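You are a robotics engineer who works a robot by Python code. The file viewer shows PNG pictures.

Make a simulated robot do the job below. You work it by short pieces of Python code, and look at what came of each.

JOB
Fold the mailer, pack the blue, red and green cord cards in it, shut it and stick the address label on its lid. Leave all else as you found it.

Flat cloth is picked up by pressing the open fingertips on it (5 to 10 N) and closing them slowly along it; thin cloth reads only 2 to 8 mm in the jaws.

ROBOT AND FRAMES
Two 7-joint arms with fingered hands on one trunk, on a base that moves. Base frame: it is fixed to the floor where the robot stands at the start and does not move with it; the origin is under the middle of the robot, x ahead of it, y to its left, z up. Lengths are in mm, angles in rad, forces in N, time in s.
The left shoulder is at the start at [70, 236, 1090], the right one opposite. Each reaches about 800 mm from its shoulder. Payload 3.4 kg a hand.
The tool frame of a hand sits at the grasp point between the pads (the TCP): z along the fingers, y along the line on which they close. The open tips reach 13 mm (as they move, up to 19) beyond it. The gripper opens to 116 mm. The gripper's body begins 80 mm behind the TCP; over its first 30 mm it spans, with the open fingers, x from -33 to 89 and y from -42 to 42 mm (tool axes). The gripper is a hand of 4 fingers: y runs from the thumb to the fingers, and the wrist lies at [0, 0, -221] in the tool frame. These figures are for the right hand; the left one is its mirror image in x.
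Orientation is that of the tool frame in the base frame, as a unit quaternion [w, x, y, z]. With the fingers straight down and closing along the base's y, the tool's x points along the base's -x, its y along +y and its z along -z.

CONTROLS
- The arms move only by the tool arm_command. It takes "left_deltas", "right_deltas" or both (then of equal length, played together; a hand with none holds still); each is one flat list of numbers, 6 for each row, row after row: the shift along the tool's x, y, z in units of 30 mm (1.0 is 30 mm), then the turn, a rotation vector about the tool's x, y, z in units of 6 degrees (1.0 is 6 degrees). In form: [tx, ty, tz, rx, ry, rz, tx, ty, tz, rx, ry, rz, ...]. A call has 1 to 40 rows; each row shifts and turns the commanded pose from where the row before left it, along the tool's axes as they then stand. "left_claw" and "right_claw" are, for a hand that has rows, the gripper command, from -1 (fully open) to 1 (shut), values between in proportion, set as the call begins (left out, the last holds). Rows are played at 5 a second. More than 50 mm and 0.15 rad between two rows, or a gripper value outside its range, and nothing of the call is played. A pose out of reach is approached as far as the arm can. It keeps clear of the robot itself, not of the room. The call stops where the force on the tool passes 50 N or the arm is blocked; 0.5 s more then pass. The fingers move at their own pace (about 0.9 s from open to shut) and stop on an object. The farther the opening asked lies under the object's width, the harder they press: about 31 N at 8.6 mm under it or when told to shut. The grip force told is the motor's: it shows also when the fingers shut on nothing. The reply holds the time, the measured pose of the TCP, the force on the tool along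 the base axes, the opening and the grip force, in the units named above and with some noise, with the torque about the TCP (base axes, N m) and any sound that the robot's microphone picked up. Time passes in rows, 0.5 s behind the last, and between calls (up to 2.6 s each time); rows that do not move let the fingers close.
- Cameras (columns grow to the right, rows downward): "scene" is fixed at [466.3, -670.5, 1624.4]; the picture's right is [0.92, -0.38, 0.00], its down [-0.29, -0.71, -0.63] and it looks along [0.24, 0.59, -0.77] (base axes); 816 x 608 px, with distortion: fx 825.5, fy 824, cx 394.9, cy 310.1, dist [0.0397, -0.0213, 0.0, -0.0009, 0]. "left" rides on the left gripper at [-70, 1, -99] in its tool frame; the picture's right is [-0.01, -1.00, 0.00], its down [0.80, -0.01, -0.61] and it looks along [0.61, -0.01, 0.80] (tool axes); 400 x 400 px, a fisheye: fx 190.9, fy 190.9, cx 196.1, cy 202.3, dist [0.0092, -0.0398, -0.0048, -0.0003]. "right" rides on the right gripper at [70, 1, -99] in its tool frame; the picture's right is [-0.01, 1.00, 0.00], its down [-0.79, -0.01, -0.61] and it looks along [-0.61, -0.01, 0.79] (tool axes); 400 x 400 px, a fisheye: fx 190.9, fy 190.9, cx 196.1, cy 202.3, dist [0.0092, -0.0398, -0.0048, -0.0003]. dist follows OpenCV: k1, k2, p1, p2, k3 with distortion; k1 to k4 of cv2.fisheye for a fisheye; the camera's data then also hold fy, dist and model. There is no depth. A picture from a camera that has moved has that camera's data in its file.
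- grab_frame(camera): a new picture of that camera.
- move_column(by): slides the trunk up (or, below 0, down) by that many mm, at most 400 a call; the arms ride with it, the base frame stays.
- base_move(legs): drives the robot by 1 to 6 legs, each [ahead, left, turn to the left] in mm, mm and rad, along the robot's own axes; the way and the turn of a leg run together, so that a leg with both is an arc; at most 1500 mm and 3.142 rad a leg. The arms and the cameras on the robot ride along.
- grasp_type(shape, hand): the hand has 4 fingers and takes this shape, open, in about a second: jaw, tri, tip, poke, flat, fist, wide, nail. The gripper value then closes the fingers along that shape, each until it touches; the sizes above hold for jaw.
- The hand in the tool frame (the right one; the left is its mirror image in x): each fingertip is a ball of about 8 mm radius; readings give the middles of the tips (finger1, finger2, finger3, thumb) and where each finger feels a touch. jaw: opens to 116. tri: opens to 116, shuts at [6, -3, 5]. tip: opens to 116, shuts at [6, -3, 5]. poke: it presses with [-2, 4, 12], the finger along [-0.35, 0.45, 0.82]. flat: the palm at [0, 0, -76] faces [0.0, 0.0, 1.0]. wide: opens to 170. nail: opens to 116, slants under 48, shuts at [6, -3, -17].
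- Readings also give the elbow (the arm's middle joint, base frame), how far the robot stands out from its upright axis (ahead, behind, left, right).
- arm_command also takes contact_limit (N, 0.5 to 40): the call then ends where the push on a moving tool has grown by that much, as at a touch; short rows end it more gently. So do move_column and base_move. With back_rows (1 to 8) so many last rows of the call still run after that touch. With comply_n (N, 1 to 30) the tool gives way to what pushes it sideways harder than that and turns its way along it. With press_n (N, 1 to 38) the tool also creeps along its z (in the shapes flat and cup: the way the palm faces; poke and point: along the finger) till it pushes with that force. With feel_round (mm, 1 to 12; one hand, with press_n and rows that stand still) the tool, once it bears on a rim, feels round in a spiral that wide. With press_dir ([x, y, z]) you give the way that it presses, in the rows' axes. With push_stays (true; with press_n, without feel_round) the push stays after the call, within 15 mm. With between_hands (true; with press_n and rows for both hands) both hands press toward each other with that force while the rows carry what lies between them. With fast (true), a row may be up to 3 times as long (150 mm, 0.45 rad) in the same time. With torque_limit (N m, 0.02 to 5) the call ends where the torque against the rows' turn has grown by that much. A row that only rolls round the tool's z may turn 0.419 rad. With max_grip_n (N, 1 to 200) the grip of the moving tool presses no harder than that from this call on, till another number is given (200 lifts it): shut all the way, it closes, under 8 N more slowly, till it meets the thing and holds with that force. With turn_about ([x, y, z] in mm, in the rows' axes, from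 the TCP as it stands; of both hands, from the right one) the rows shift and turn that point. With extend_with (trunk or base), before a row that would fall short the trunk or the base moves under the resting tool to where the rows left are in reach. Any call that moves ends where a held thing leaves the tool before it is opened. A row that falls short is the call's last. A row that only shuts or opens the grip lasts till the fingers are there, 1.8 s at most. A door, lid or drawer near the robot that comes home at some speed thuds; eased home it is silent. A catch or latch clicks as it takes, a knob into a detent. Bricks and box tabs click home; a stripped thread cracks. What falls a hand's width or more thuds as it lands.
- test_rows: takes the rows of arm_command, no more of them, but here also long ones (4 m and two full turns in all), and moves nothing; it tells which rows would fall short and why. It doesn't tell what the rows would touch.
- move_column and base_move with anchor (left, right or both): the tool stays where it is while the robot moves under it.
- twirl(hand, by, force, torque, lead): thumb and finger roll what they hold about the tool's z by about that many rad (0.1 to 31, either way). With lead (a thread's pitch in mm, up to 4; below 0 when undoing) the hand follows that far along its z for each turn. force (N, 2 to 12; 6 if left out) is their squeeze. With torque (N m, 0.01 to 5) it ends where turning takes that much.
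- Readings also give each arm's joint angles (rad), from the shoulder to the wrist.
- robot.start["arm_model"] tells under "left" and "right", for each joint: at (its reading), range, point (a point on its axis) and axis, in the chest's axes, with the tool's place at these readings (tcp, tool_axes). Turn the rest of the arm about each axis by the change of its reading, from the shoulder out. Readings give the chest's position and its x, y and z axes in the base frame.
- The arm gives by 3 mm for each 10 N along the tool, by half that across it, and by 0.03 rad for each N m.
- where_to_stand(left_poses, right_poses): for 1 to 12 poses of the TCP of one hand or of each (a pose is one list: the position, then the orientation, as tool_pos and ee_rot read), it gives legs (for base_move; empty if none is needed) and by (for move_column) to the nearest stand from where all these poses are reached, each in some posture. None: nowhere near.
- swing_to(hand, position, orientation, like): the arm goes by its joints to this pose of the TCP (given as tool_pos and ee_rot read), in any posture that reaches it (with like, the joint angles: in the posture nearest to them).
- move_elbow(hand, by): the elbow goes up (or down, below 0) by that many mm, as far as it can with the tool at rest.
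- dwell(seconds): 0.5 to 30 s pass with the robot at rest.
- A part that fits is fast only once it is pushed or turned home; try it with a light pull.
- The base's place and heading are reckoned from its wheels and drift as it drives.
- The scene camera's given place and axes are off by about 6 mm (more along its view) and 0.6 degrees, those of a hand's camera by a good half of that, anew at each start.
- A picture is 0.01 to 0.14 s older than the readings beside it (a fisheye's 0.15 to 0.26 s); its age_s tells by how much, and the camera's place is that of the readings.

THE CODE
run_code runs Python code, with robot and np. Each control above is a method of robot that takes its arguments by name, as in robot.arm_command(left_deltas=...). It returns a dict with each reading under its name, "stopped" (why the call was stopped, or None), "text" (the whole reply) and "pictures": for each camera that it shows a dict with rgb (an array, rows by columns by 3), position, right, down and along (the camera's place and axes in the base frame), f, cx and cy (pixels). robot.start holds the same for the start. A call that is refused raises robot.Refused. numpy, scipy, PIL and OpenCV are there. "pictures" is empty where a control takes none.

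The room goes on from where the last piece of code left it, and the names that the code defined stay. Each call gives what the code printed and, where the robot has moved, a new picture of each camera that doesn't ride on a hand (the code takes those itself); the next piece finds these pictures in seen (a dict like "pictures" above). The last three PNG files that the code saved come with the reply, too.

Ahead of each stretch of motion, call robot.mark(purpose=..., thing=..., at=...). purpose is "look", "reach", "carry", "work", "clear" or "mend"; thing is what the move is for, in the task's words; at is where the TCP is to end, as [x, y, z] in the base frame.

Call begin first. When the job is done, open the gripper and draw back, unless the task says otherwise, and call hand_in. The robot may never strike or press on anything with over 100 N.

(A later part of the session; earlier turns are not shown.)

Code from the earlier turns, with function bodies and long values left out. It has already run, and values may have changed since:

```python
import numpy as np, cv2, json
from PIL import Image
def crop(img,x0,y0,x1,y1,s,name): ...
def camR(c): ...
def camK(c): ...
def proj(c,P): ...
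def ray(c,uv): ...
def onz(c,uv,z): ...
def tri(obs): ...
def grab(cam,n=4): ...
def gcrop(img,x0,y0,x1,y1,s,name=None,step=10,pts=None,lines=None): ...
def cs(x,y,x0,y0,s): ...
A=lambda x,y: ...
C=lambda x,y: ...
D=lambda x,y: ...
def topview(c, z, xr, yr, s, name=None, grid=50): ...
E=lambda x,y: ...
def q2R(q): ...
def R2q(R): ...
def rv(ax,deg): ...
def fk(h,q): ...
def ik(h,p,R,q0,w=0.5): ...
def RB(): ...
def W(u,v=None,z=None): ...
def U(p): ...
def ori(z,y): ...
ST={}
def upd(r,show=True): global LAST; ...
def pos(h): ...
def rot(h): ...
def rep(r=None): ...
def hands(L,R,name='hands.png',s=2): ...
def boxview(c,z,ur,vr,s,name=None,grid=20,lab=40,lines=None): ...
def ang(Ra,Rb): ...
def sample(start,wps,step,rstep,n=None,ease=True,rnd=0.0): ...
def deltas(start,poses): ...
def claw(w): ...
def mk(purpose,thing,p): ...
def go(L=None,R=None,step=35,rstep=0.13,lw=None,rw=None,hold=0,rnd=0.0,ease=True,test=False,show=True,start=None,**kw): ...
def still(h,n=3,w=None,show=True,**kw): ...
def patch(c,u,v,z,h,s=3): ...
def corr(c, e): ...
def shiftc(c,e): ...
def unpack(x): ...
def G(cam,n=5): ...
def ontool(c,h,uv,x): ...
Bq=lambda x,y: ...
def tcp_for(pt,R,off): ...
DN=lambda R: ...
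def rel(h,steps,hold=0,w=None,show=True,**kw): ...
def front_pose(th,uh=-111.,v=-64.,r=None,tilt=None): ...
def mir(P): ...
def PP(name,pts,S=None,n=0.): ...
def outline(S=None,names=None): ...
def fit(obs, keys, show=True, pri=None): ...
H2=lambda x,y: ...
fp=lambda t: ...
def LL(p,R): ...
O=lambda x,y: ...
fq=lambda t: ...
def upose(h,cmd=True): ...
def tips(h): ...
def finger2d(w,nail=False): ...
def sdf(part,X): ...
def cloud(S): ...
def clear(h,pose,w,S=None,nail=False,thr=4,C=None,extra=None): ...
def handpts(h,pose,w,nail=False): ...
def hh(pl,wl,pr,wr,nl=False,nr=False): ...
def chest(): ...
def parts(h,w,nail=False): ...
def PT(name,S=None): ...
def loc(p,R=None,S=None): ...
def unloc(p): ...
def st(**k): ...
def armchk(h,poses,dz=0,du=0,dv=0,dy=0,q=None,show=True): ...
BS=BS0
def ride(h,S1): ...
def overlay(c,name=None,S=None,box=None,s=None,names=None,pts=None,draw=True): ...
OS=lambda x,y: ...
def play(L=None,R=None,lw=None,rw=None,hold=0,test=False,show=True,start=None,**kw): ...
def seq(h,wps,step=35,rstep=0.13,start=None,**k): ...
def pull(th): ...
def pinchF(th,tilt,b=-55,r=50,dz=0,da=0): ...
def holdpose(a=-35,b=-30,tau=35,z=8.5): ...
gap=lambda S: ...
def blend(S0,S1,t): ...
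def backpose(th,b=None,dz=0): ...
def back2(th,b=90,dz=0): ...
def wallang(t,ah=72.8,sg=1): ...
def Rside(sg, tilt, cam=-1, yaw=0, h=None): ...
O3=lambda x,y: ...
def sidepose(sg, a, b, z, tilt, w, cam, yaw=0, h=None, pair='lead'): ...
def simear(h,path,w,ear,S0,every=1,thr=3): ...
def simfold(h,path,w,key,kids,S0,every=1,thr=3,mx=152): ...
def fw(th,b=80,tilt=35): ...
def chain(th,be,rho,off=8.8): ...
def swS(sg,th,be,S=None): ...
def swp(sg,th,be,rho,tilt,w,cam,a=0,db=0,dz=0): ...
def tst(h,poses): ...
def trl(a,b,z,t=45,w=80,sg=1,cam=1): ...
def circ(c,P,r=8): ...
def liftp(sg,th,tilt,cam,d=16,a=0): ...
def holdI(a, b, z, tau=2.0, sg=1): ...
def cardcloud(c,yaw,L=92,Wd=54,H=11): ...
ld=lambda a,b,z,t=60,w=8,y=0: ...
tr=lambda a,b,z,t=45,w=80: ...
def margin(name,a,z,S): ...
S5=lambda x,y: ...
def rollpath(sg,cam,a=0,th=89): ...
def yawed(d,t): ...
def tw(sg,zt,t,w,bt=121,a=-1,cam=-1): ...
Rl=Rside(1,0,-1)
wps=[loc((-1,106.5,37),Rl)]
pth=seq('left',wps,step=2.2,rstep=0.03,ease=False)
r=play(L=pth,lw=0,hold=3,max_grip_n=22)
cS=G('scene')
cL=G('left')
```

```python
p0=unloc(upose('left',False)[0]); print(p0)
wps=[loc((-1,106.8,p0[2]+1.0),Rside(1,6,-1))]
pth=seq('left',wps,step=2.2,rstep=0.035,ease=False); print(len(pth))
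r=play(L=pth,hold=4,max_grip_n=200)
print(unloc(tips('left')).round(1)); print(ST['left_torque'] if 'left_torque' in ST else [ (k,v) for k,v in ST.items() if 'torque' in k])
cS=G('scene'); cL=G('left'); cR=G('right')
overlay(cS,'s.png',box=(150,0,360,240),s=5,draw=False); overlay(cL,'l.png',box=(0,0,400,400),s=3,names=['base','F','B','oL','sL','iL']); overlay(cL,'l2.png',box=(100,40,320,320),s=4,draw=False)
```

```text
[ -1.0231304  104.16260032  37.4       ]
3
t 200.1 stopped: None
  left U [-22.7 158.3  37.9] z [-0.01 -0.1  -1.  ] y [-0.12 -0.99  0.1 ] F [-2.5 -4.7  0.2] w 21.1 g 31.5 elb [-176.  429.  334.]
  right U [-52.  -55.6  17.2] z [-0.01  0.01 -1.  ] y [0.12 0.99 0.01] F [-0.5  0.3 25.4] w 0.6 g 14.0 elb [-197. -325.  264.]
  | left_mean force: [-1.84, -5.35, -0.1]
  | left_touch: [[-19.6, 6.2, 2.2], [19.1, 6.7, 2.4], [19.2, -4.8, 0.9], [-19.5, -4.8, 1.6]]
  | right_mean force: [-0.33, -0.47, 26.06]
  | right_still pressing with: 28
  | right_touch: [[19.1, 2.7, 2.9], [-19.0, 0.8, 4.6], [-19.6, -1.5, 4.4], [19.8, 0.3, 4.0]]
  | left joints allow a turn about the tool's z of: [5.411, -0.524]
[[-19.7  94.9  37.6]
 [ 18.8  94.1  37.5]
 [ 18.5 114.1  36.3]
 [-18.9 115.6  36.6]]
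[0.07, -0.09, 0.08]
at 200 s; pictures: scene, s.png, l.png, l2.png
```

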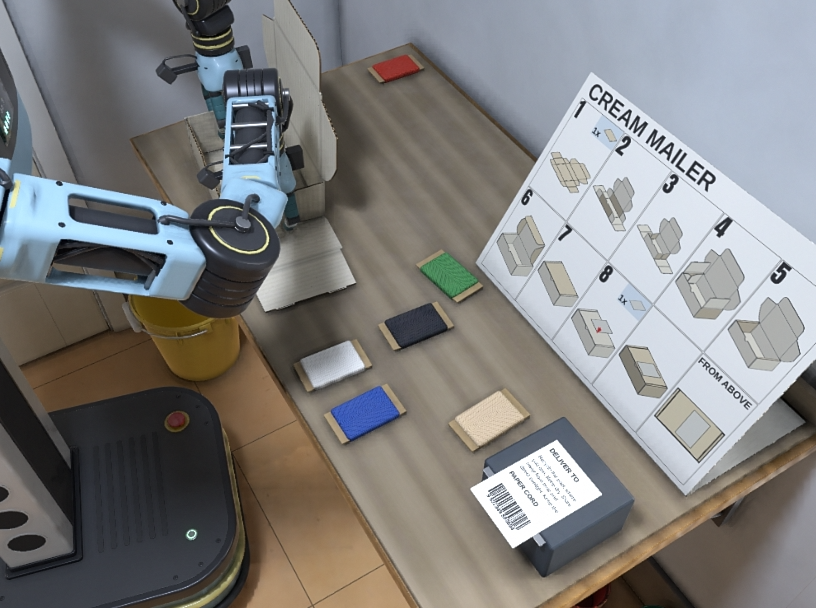

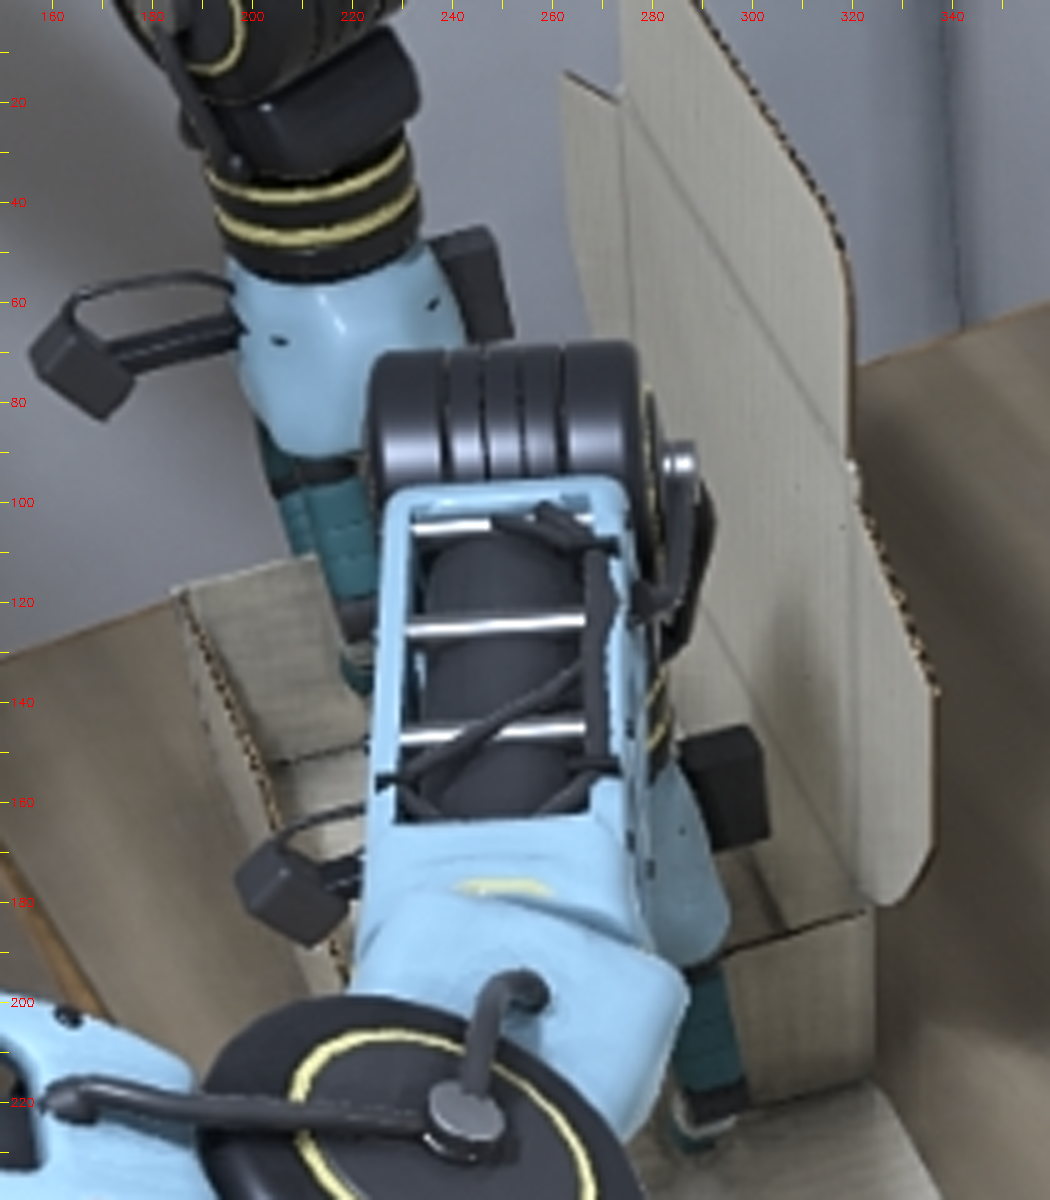

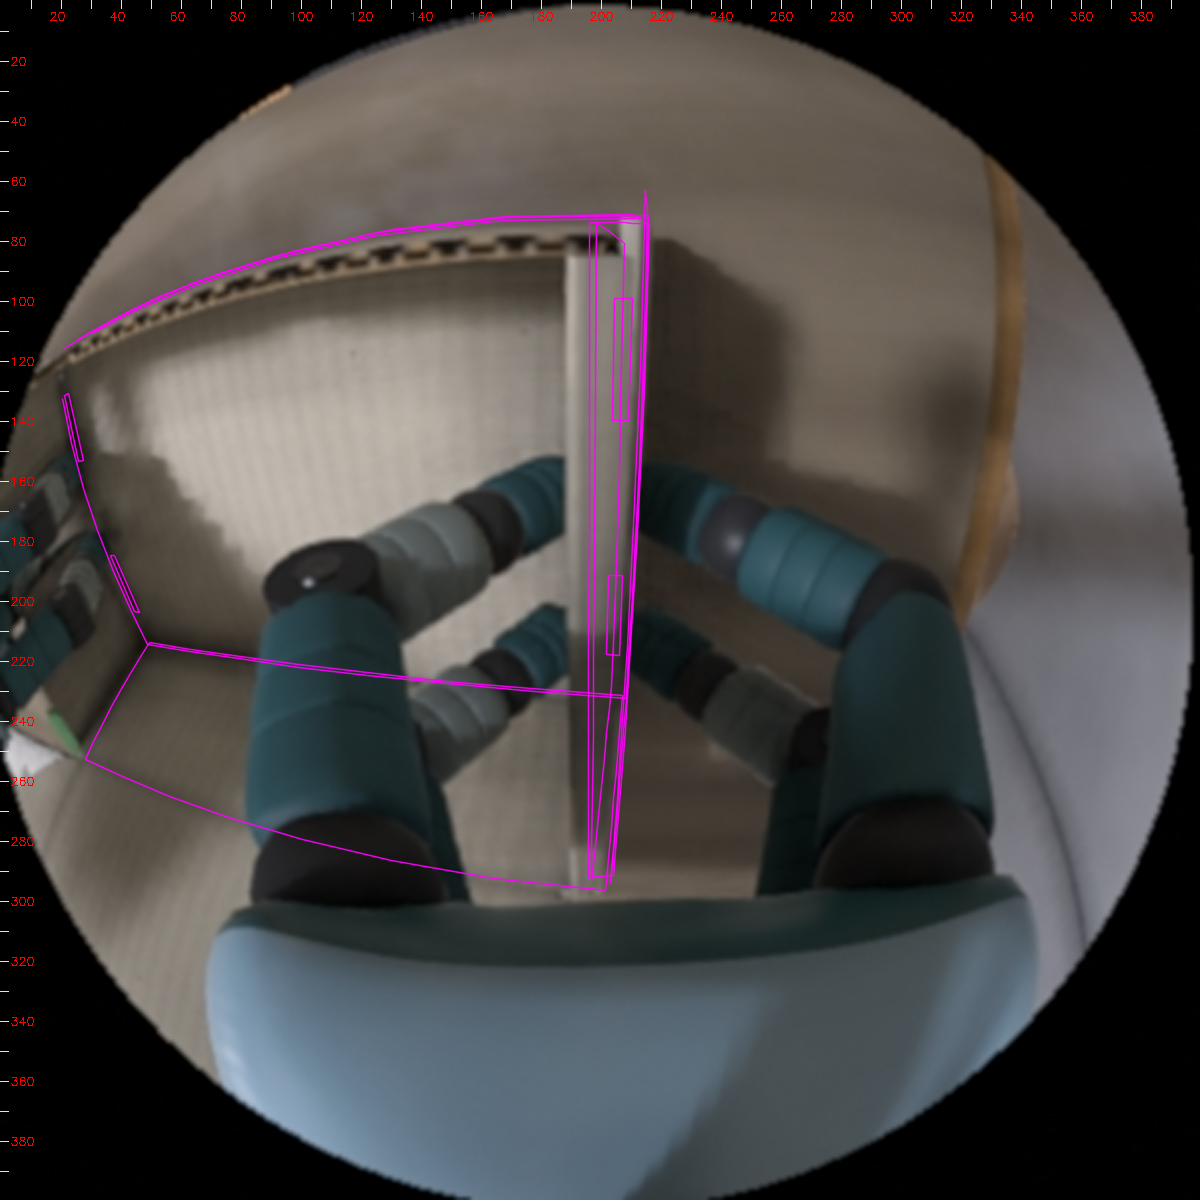

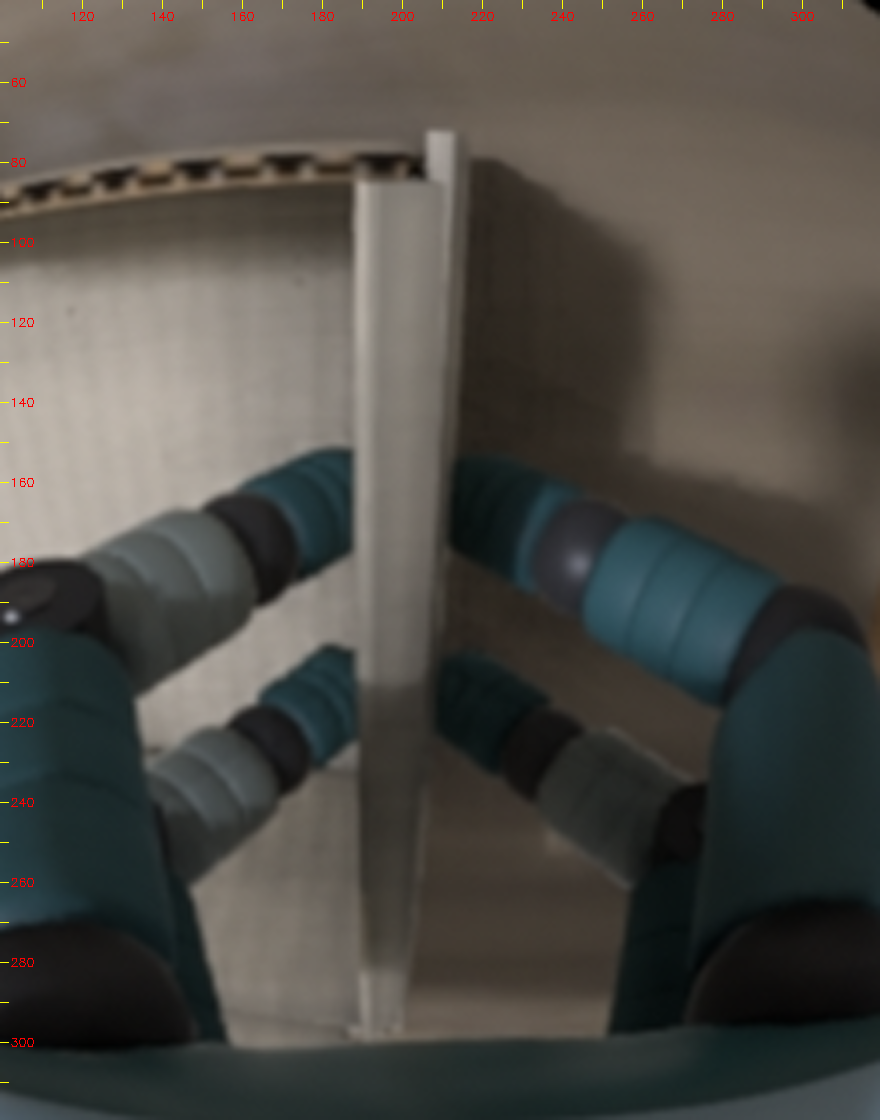

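```python
cS=G('scene',12); cR=G('right',10)
a1=overlay(cS,None,box=(180,105,235,170),s=12,draw=False); a2=overlay(cS,None,box=(180,105,235,170),s=12,names=['base','F','iL'])
Image.fromarray(np.hstack([a1,a2])).save('s.png')
b1=overlay(cR,None,box=(330,110,400,290),s=7,draw=False); b2=overlay(cR,None,box=(330,110,400,290),s=7,names=['base','iL'])
Image.fromarray(np.hstack([b1,b2])).save('r.png')
for b in (94,99,104): print(b,proj(cS,W(loc((-50,b,1))[0])).round(2),proj(cR,W(loc((-50,b,1))[0])).round(2),proj(cR,W(loc((40,b,1))[0])).round(2))
print(LAST['text'])
```

```text
94 [[207.76 156.44]] [[388.37 148.92]] [[365.53 215.3 ]]
99 [[206.9  154.59]] [[389.77 149.77]] [[367.47 215.08]]
104 [[206.06 152.75]] [[391.1 150.6]] [[369.34 214.87]]
time_s: 200.1
left_tool_pos: [632.9, 423.0, 801.2]
left_ee_rot: [0.049, 0.999, 0.008, 0.0]
left_wrist_force: [-1.8, -5.0, 0.2]
left_mean force: [-1.84, -5.35, -0.1]
left_torque: [0.07, -0.09, 0.08]
left_width: 21.1
left_finger_force: 31.5
left_shape: jaw
left_fingertips: [[-19.2, 10.8, 1.4], [19.3, 11.5, 1.5], [19.0, -8.5, 0.8], [-18.4, -9.9, 0.3]]
left_touch: [[-19.6, 6.2, 2.2], [19.1, 6.7, 2.4], [19.2, -4.8, 0.9], [-19.5, -4.8, 1.6]]
left_joint angles: [0.681, 1.302, -1.114, 2.157, -1.925, 1.274, 2.538]
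left_elbow: [444.6, 670.8, 1096.9]
right_tool_pos: [632.7, 207.1, 780.5]
right_ee_rot: [-0.003, -0.01, 1.0, 0.003]
right_wrist_force: [-0.5, 0.2, 25.4]
right_mean force: [-0.33, -0.47, 26.06]
right_still pressing with: 28
right_torque: [0.01, 0.31, -0.05]
right_width: 0.6
right_finger_force: 14.0
right_shape: jaw
right_fingertips: [[18.3, 6.9, 2.7], [-19.3, 5.9, 4.5], [-19.4, -7.3, 4.4], [17.7, -4.8, 2.8]]
right_touch: [[19.1, 2.7, 2.9], [-19.0, 0.8, 4.6], [-19.6, -1.5, 4.4], [19.8, 0.3, 4.0]]
right_joint angles: [1.035, 0.119, -1.513, 1.52, 1.047, -1.529, -0.316]
right_elbow: [525.5, -79.7, 1027.8]
left joints allow a turn about the tool's z of: [5.411, -0.524]
trunk travel left (down, up): [-672.0, 268.0]
robot x, y, heading: [244.6, 197.5, -0.121]
stands out: [426.0, 263.0, 563.0, 302.0]
chest position: [245.5, 198.9, 1165.7]
chest axes: [[0.9931, -0.1172, 0.0003], [0.1172, 0.9931, -0.0001], [-0.0003, 0.0001, 1.0]]
at 200 s; pictures: s.png, r.png
```

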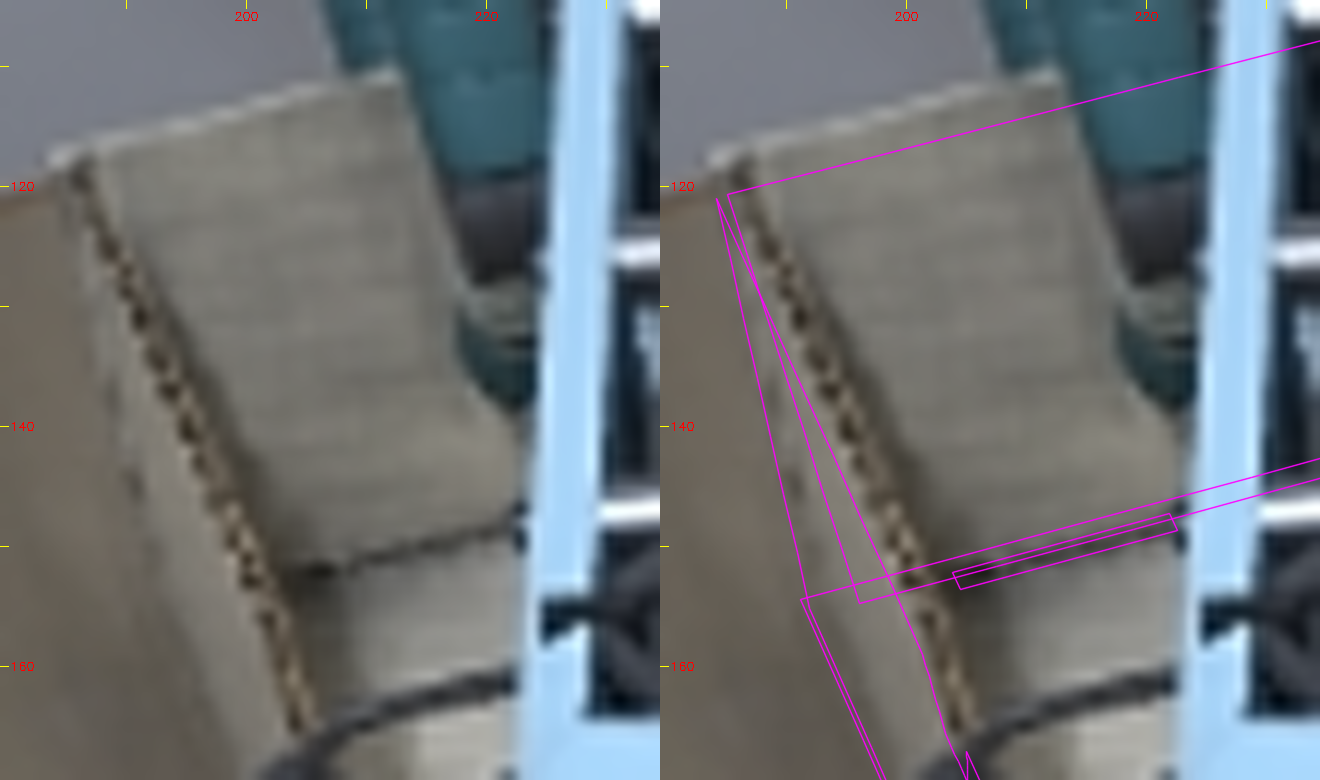

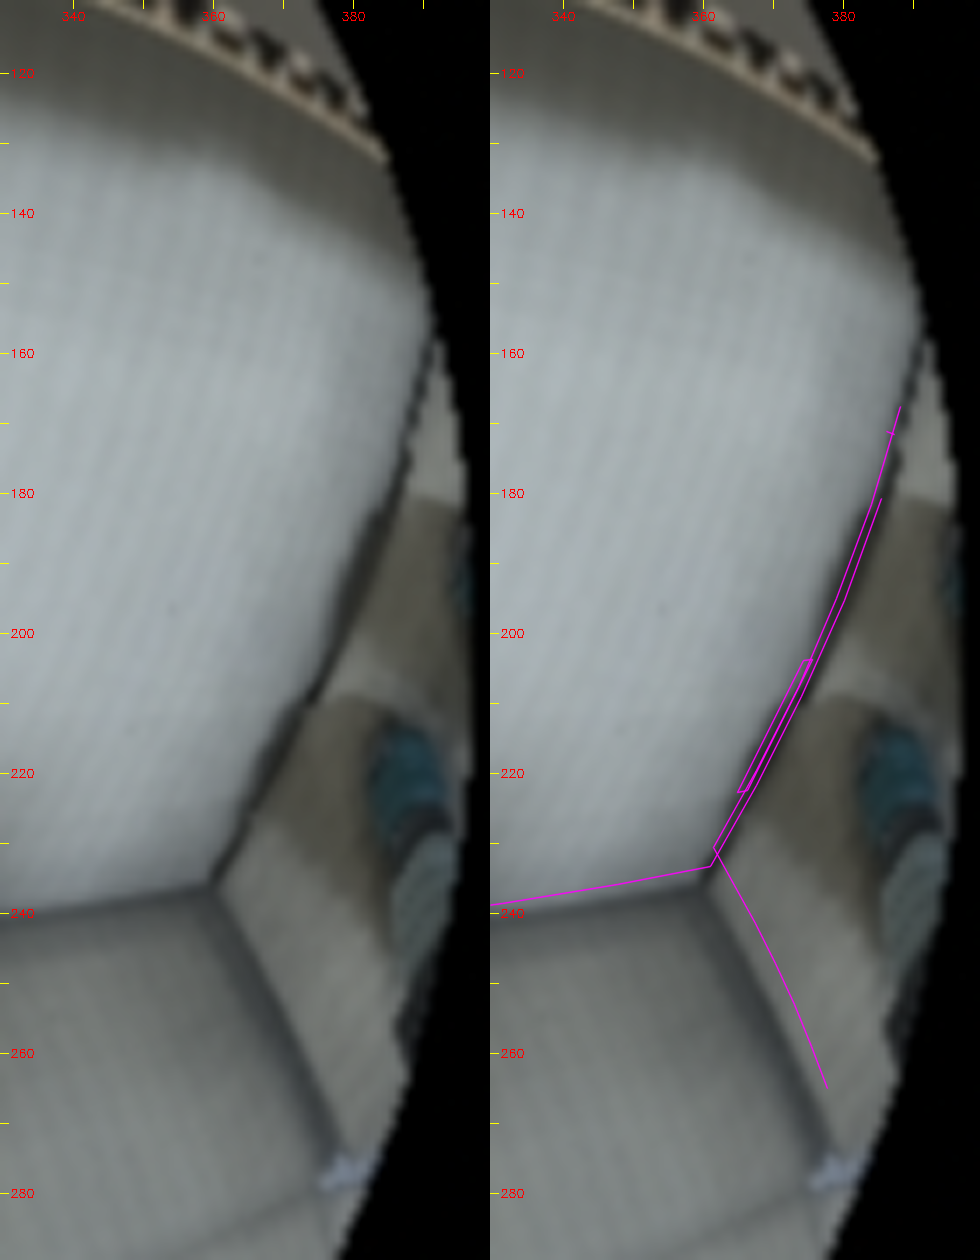

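```python
wps=[loc((-0.5,106.8,36.5),Rside(1,17,-1))]
pth=seq('left',wps,step=2.2,rstep=0.05,ease=False); print(len(pth),tst('left',pth))
r=play(L=pth,hold=2)
print(unloc(tips('left')).round(1),ST['left_fingertips'],ST['left_torque'])
cS=G('scene',12); cR=G('right',10)
a1=overlay(cS,None,box=(180,105,235,170),s=12,draw=False); a2=overlay(cS,None,box=(180,105,235,170),s=12,names=['base','F','iL'])
Image.fromarray(np.hstack([a1,a2])).save('s.png')
b1=overlay(cR,None,box=(330,110,400,290),s=7,draw=False); b2=overlay(cR,None,box=(330,110,400,290),s=7,names=['base','iL'])
Image.fromarray(np.hstack([b1,b2])).save('r.png')
```

```text
4 every row is in reach
t 201.4 stopped: None
  left U [-23.1 159.2  34.7] z [-0.03 -0.29 -0.96] y [-0.11 -0.95  0.29] F [ 1.6 -1.3  0.9] w 20.3 g 31.6 elb [-193.  447.  355.]
  right U [-51.9 -55.1  17.2] z [-0.01  0.01 -1.  ] y [0.12 0.99 0.01] F [-1.8 -0.1 26.9] w 0.6 g 13.6 elb [-197. -325.  264.]
  | left_mean force: [1.62, -2.07, -0.07]
  | left_touch: [[-19.0, 7.2, 0.9], [18.9, 7.5, 1.1], [19.0, -3.5, 1.4], [-18.5, -3.9, 0.9]]
  | right_mean force: [-0.88, 0.01, 26.72]
  | right_still pressing with: 28
  | right_touch: [[19.5, 2.5, 3.5], [-19.4, 0.7, 3.9], [-19.5, -1.4, 3.5], [18.4, 0.7, 3.0]]
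  | left joints allow a turn about the tool's z of: [5.236, -0.524]
[[-20.1  94.8  36.3]
 [ 18.3  95.1  36.6]
 [ 17.9 114.7  33.7]
 [-19.9 114.9  32.9]] [[-19.1, 11.7, 1.9], [19.3, 11.5, 1.5], [18.9, -8.0, -1.4], [-18.9, -8.5, -0.7]] [0.19, -0.03, 0.06]
at 201 s; pictures: scene, s.png, r.png
```

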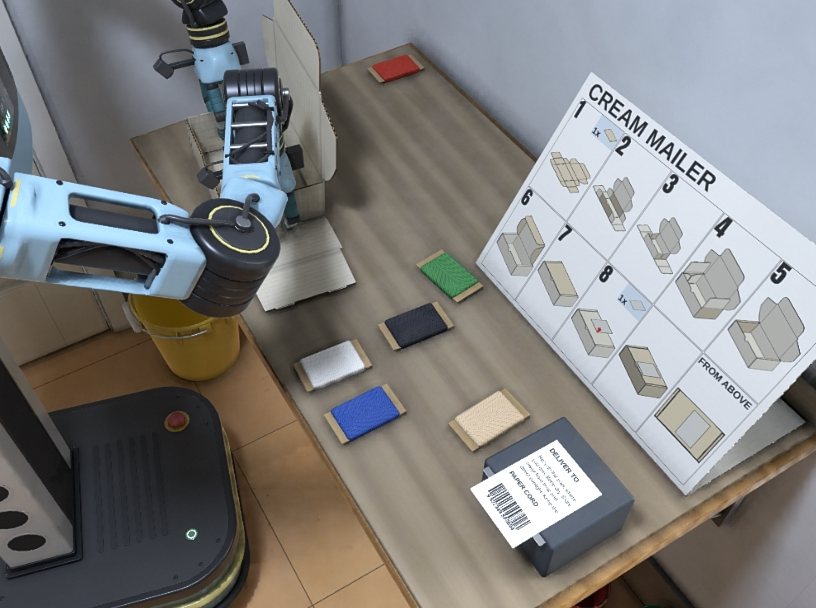

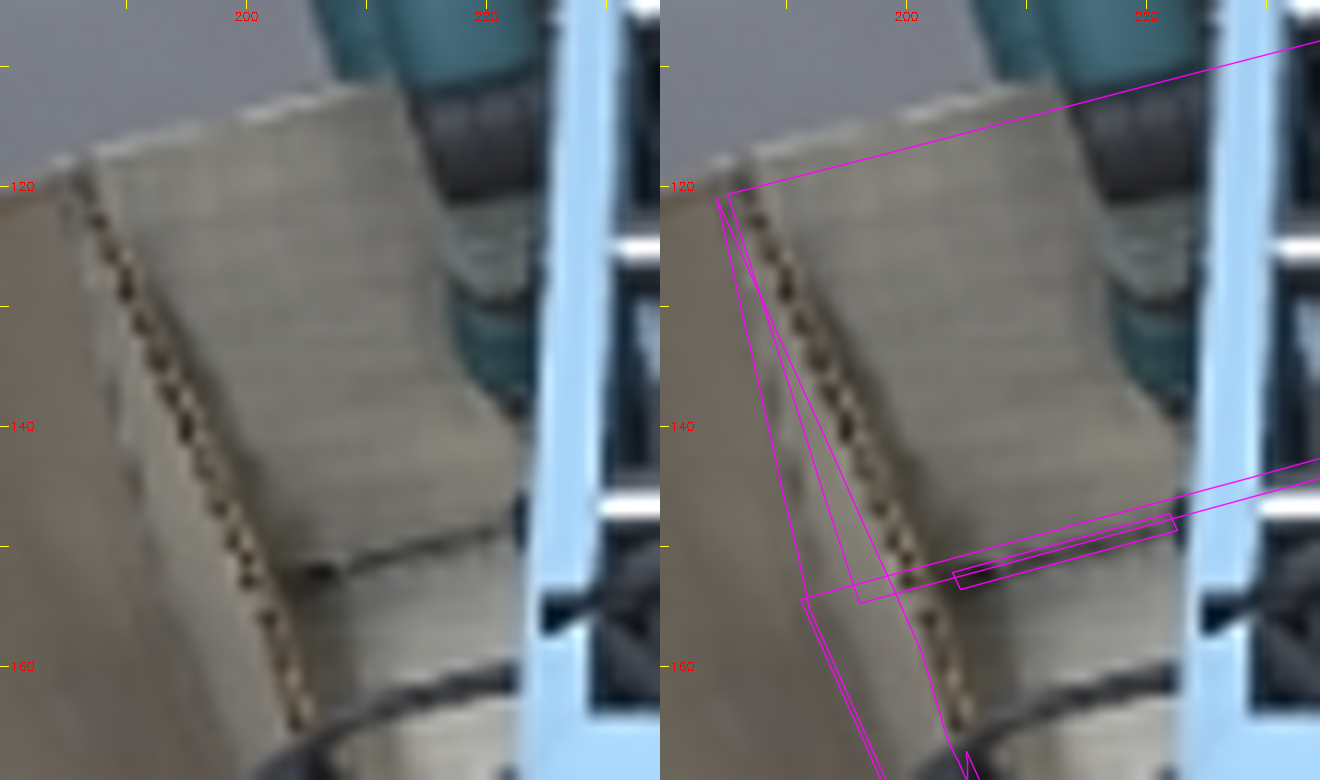

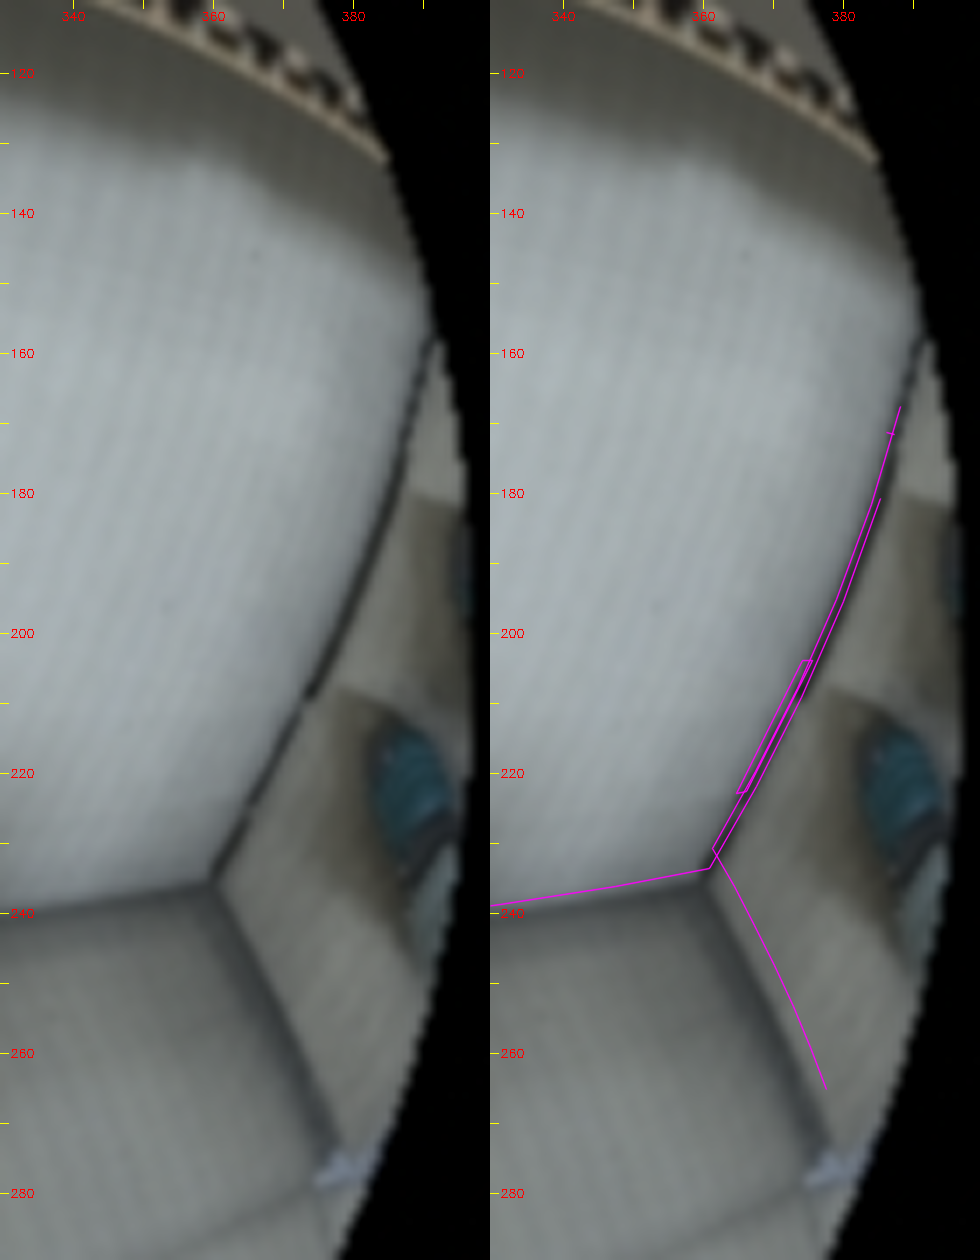

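```python
wps=[loc((-0.5,106.3,30.0),Rside(1,-6,-1))]
pth=seq('left',wps,step=2.2,rstep=0.07,ease=False); print(len(pth),tst('left',pth))
mk('work','left inner wall pressed down into its slots',wps[-1][0])
r=play(L=pth,hold=2,contact_limit=30)
print(unloc(tips('left')).round(1),ST['left_fingertips'],ST['left_torque'])
cS=G('scene',12); cR=G('right',10); cL=G('left')
a1=overlay(cS,None,box=(180,105,235,170),s=12,draw=False); a2=overlay(cS,None,box=(180,105,235,170),s=12,names=['base','F','iL'])
Image.fromarray(np.hstack([a1,a2])).save('s.png')
b1=overlay(cR,None,box=(330,110,400,290),s=7,draw=False); b2=overlay(cR,None,box=(330,110,400,290),s=7,names=['base','iL'])
Image.fromarray(np.hstack([b1,b2])).save('r.png')
overlay(cL,'l2.png',box=(100,40,320,320),s=4,draw=False)
```

```text
6 every row is in reach
t 203.5 stopped: None
  left U [-22.5 158.9  33.9] z [ 0.01  0.1  -1.  ] y [-0.12 -0.99 -0.1 ] F [-0.7 -1.4  6.8] w 20.3 g 31.2 elb [-158.  408.  309.]
  right U [-52.  -55.5  17.1] z [-0.    0.01 -1.  ] y [0.12 0.99 0.01] F [ 0.7 -0.6 26.4] w 0.6 g 14.3 elb [-197. -325.  264.]
  | left_mean force: [-1.16, -1.53, 7.57]
  | left_touch: [[-19.6, 3.9, 1.4], [18.8, 5.0, 1.2], [18.6, -4.2, 0.1], [-20.0, -4.6, 0.0]]
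  | right_mean force: [0.68, -0.09, 26.23]
  | right_still pressing with: 28
  | right_touch: [[18.9, 2.4, 3.2], [-17.9, 1.5, 3.9], [-18.7, -2.3, 4.1], [18.7, 0.1, 3.3]]
  | left joints allow a turn about the tool's z of: [5.76, -0.349]
[[-19.3  97.9  33. ]
 [ 18.5  97.6  33.4]
 [ 19.1 115.   35.4]
 [-19.6 116.5  35.3]] [[-18.9, 8.5, 0.1], [18.9, 8.8, -0.3], [19.5, -8.8, -0.6], [-19.2, -10.2, -0.4]] [-0.1, -0.02, 0.08]
at 204 s; pictures: scene, s.png, r.png, l2.png
```

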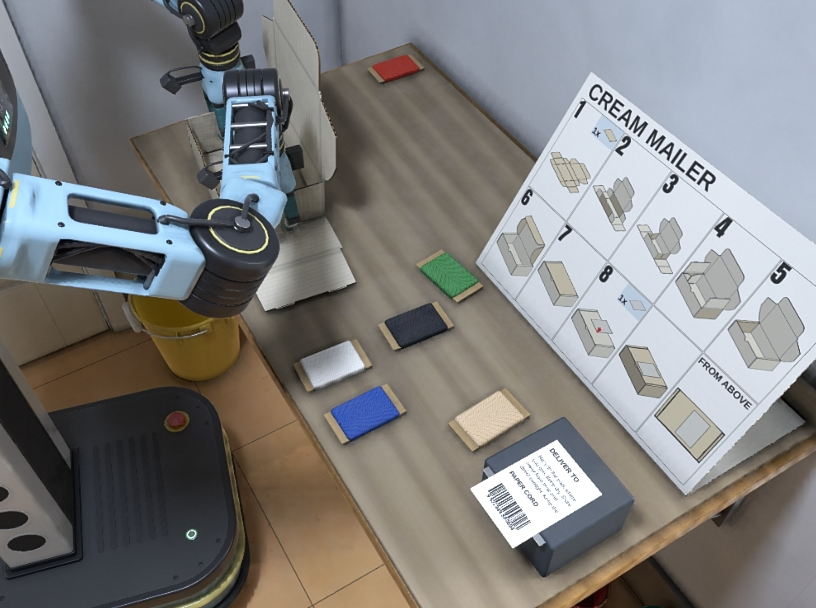

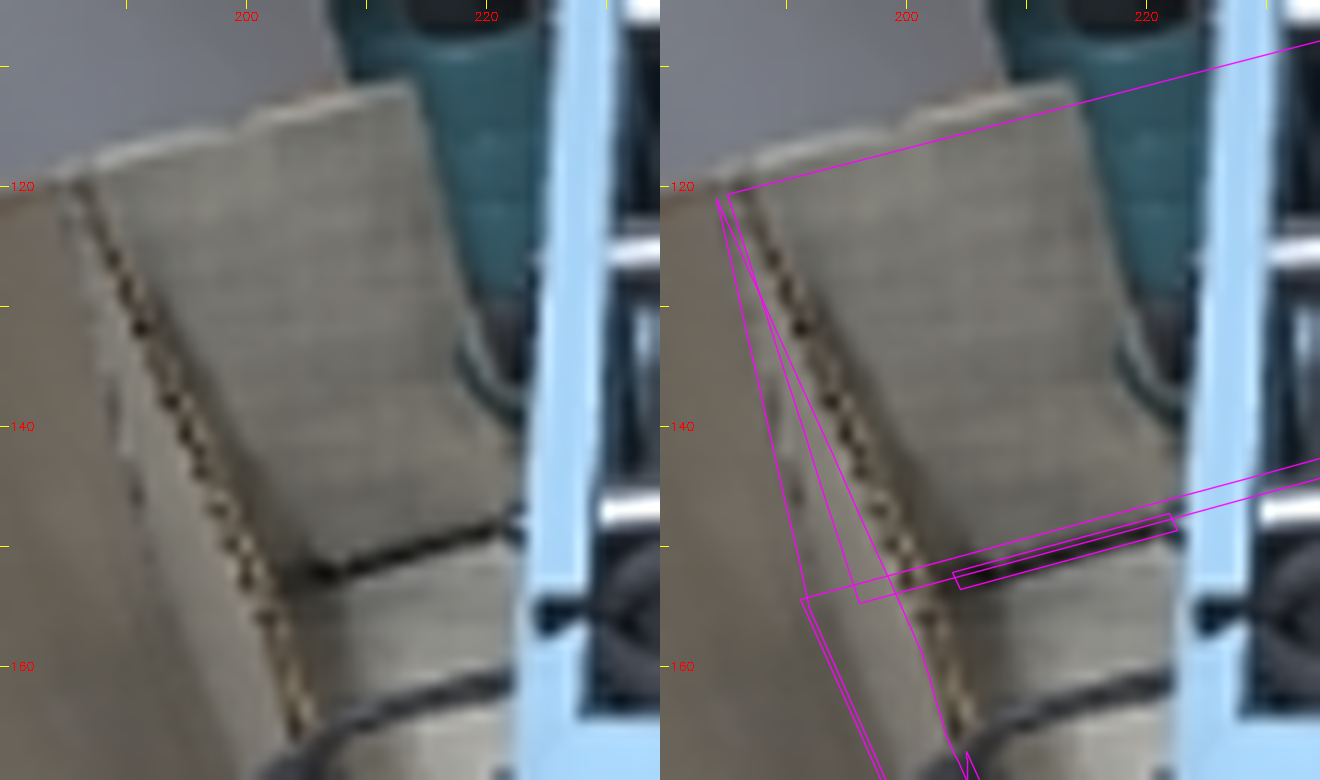

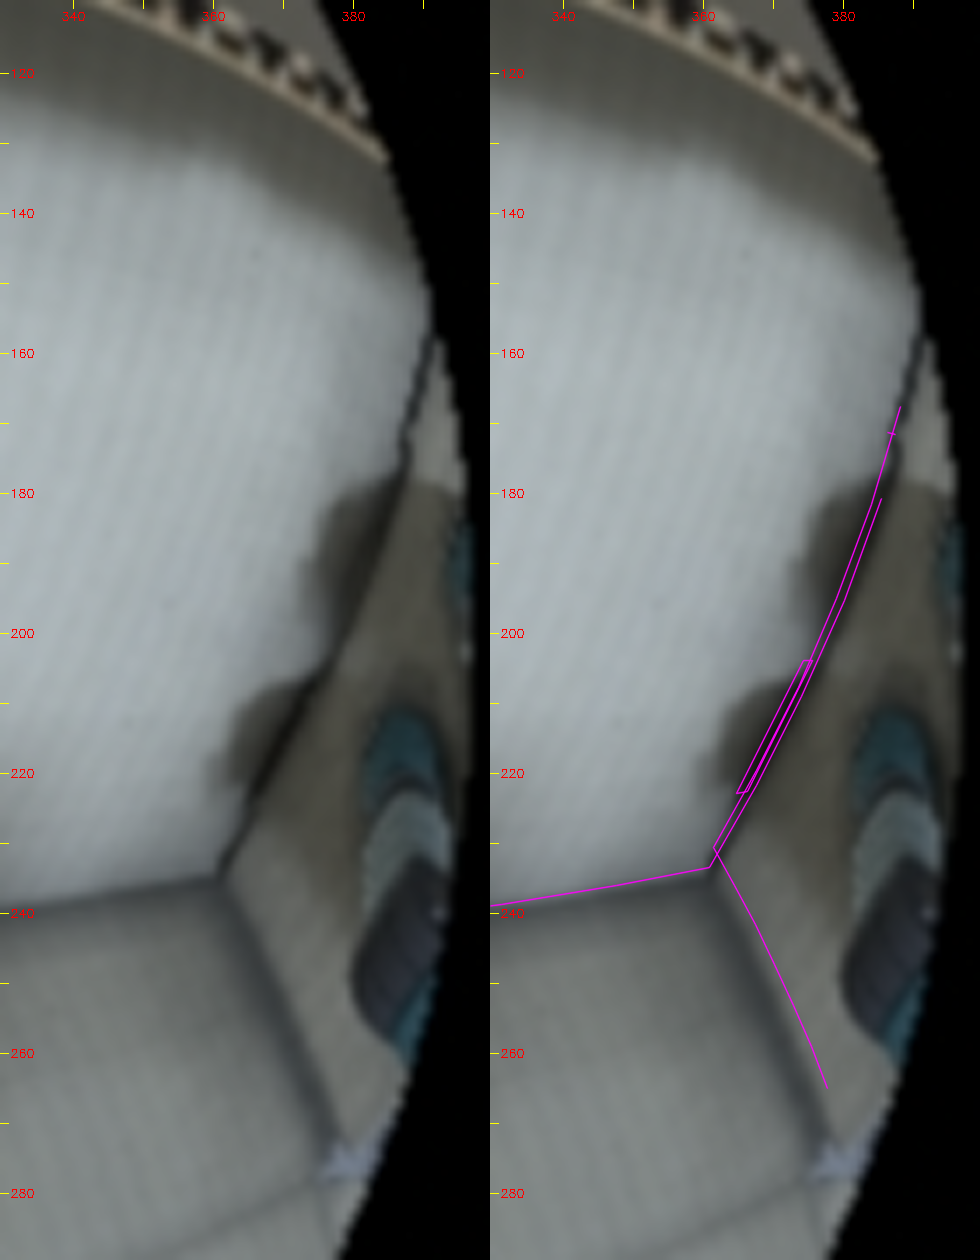

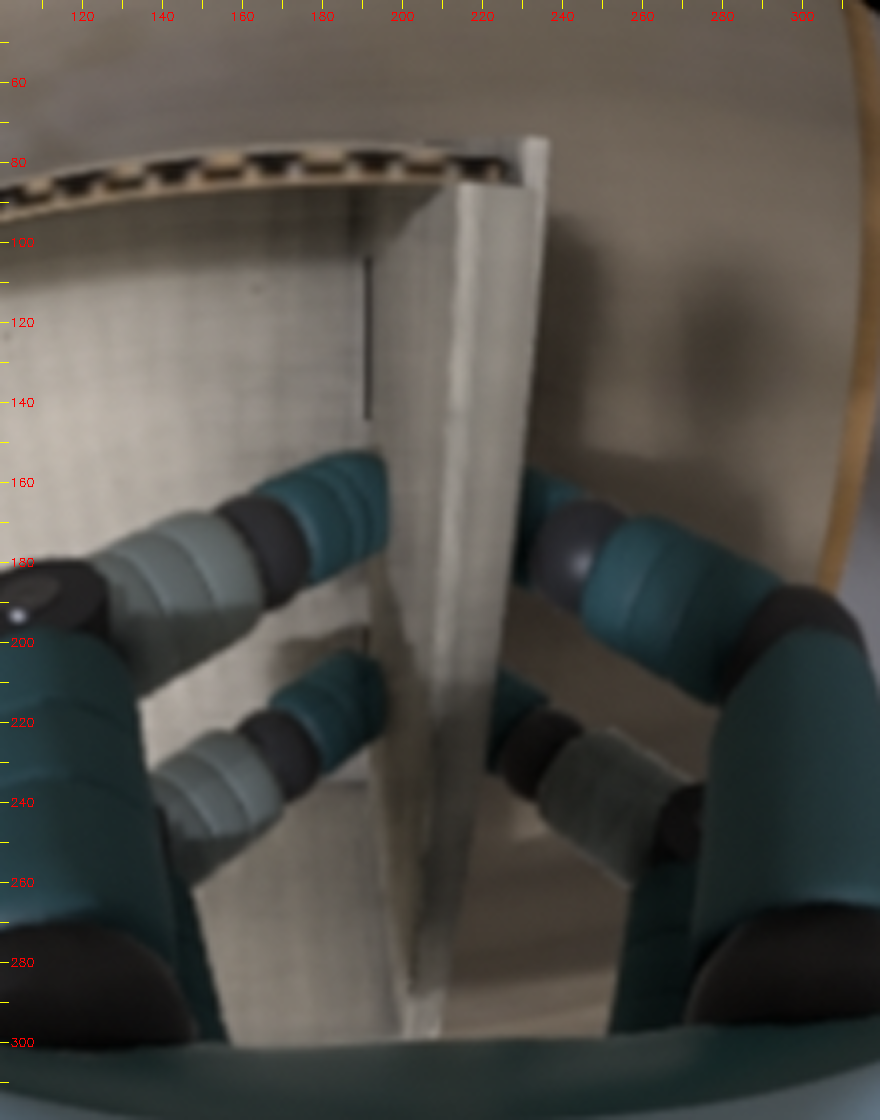

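```python
p0=unloc(upose('left')[0]); print(p0)
wps=[loc((-0.5,106.3,p0[2]-8),Rside(1,-13,-1))]
pth=seq('left',wps,step=2,rstep=0.04,ease=False); print(len(pth),tst('left',pth),hh(wps[0],0,upose('right',False),0))
r=play(L=pth,hold=2,contact_limit=24)
print(unloc(tips('left')).round(1),ST['left_fingertips'],ST['left_torque'])
cS=G('scene',12); cR=G('right',10); cL=G('left')
a1=overlay(cS,None,box=(180,105,235,170),s=12,draw=False); a2=overlay(cS,None,box=(180,105,235,170),s=12,names=['base','F','iL'])
Image.fromarray(np.hstack([a1,a2])).save('s.png')
overlay(cL,'l2.png',box=(100,40,320,320),s=4,draw=False)
```

```text
[ -0.30208698 106.67399163  31.84796881]
5 every row is in reach (63.7, 'wrist')
t 205.1 stopped: None
  left U [-23.  158.8  32.2] z [ 0.03  0.22 -0.97] y [-0.11 -0.97 -0.22] F [-4.4 -0.8 24.7] w 21.5 g 30.6 elb [-143.  387.  293.]
  right U [-52.4 -55.8  15.8] z [-0.    0.01 -1.  ] y [0.11 0.99 0.01] F [ 3.4 -1.1 26.2] w 0.6 g 14.1 elb [-197. -325.  264.]
  | left_mean force: [-4.07, -0.5, 24.62]
  | left_touch: [[-18.8, 3.0, 0.4], [19.4, 3.5, -0.3], [18.2, -6.3, 0.2], [-18.7, -6.5, -0.1]]
  | right_mean force: [3.32, 0.12, 25.91]
  | right_still pressing with: 28
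  | right_touch: [[19.2, 2.9, 2.7], [-19.2, 0.8, 3.9], [-17.5, -2.0, 5.0], [18.5, -0.1, 3.0]]
  | left joints allow a turn about the tool's z of: [5.76, -0.349]
[[-19.7  97.7  31.3]
 [ 18.9  98.2  31.2]
 [ 18.2 116.3  33.4]
 [-19.8 117.3  33.1]] [[-18.9, 8.4, -1.0], [19.7, 8.0, -0.8], [19.0, -10.1, 1.1], [-19.0, -11.1, 1.6]] [-0.1, -0.04, 0.05]
at 205 s; pictures: scene, s.png, l2.png
```

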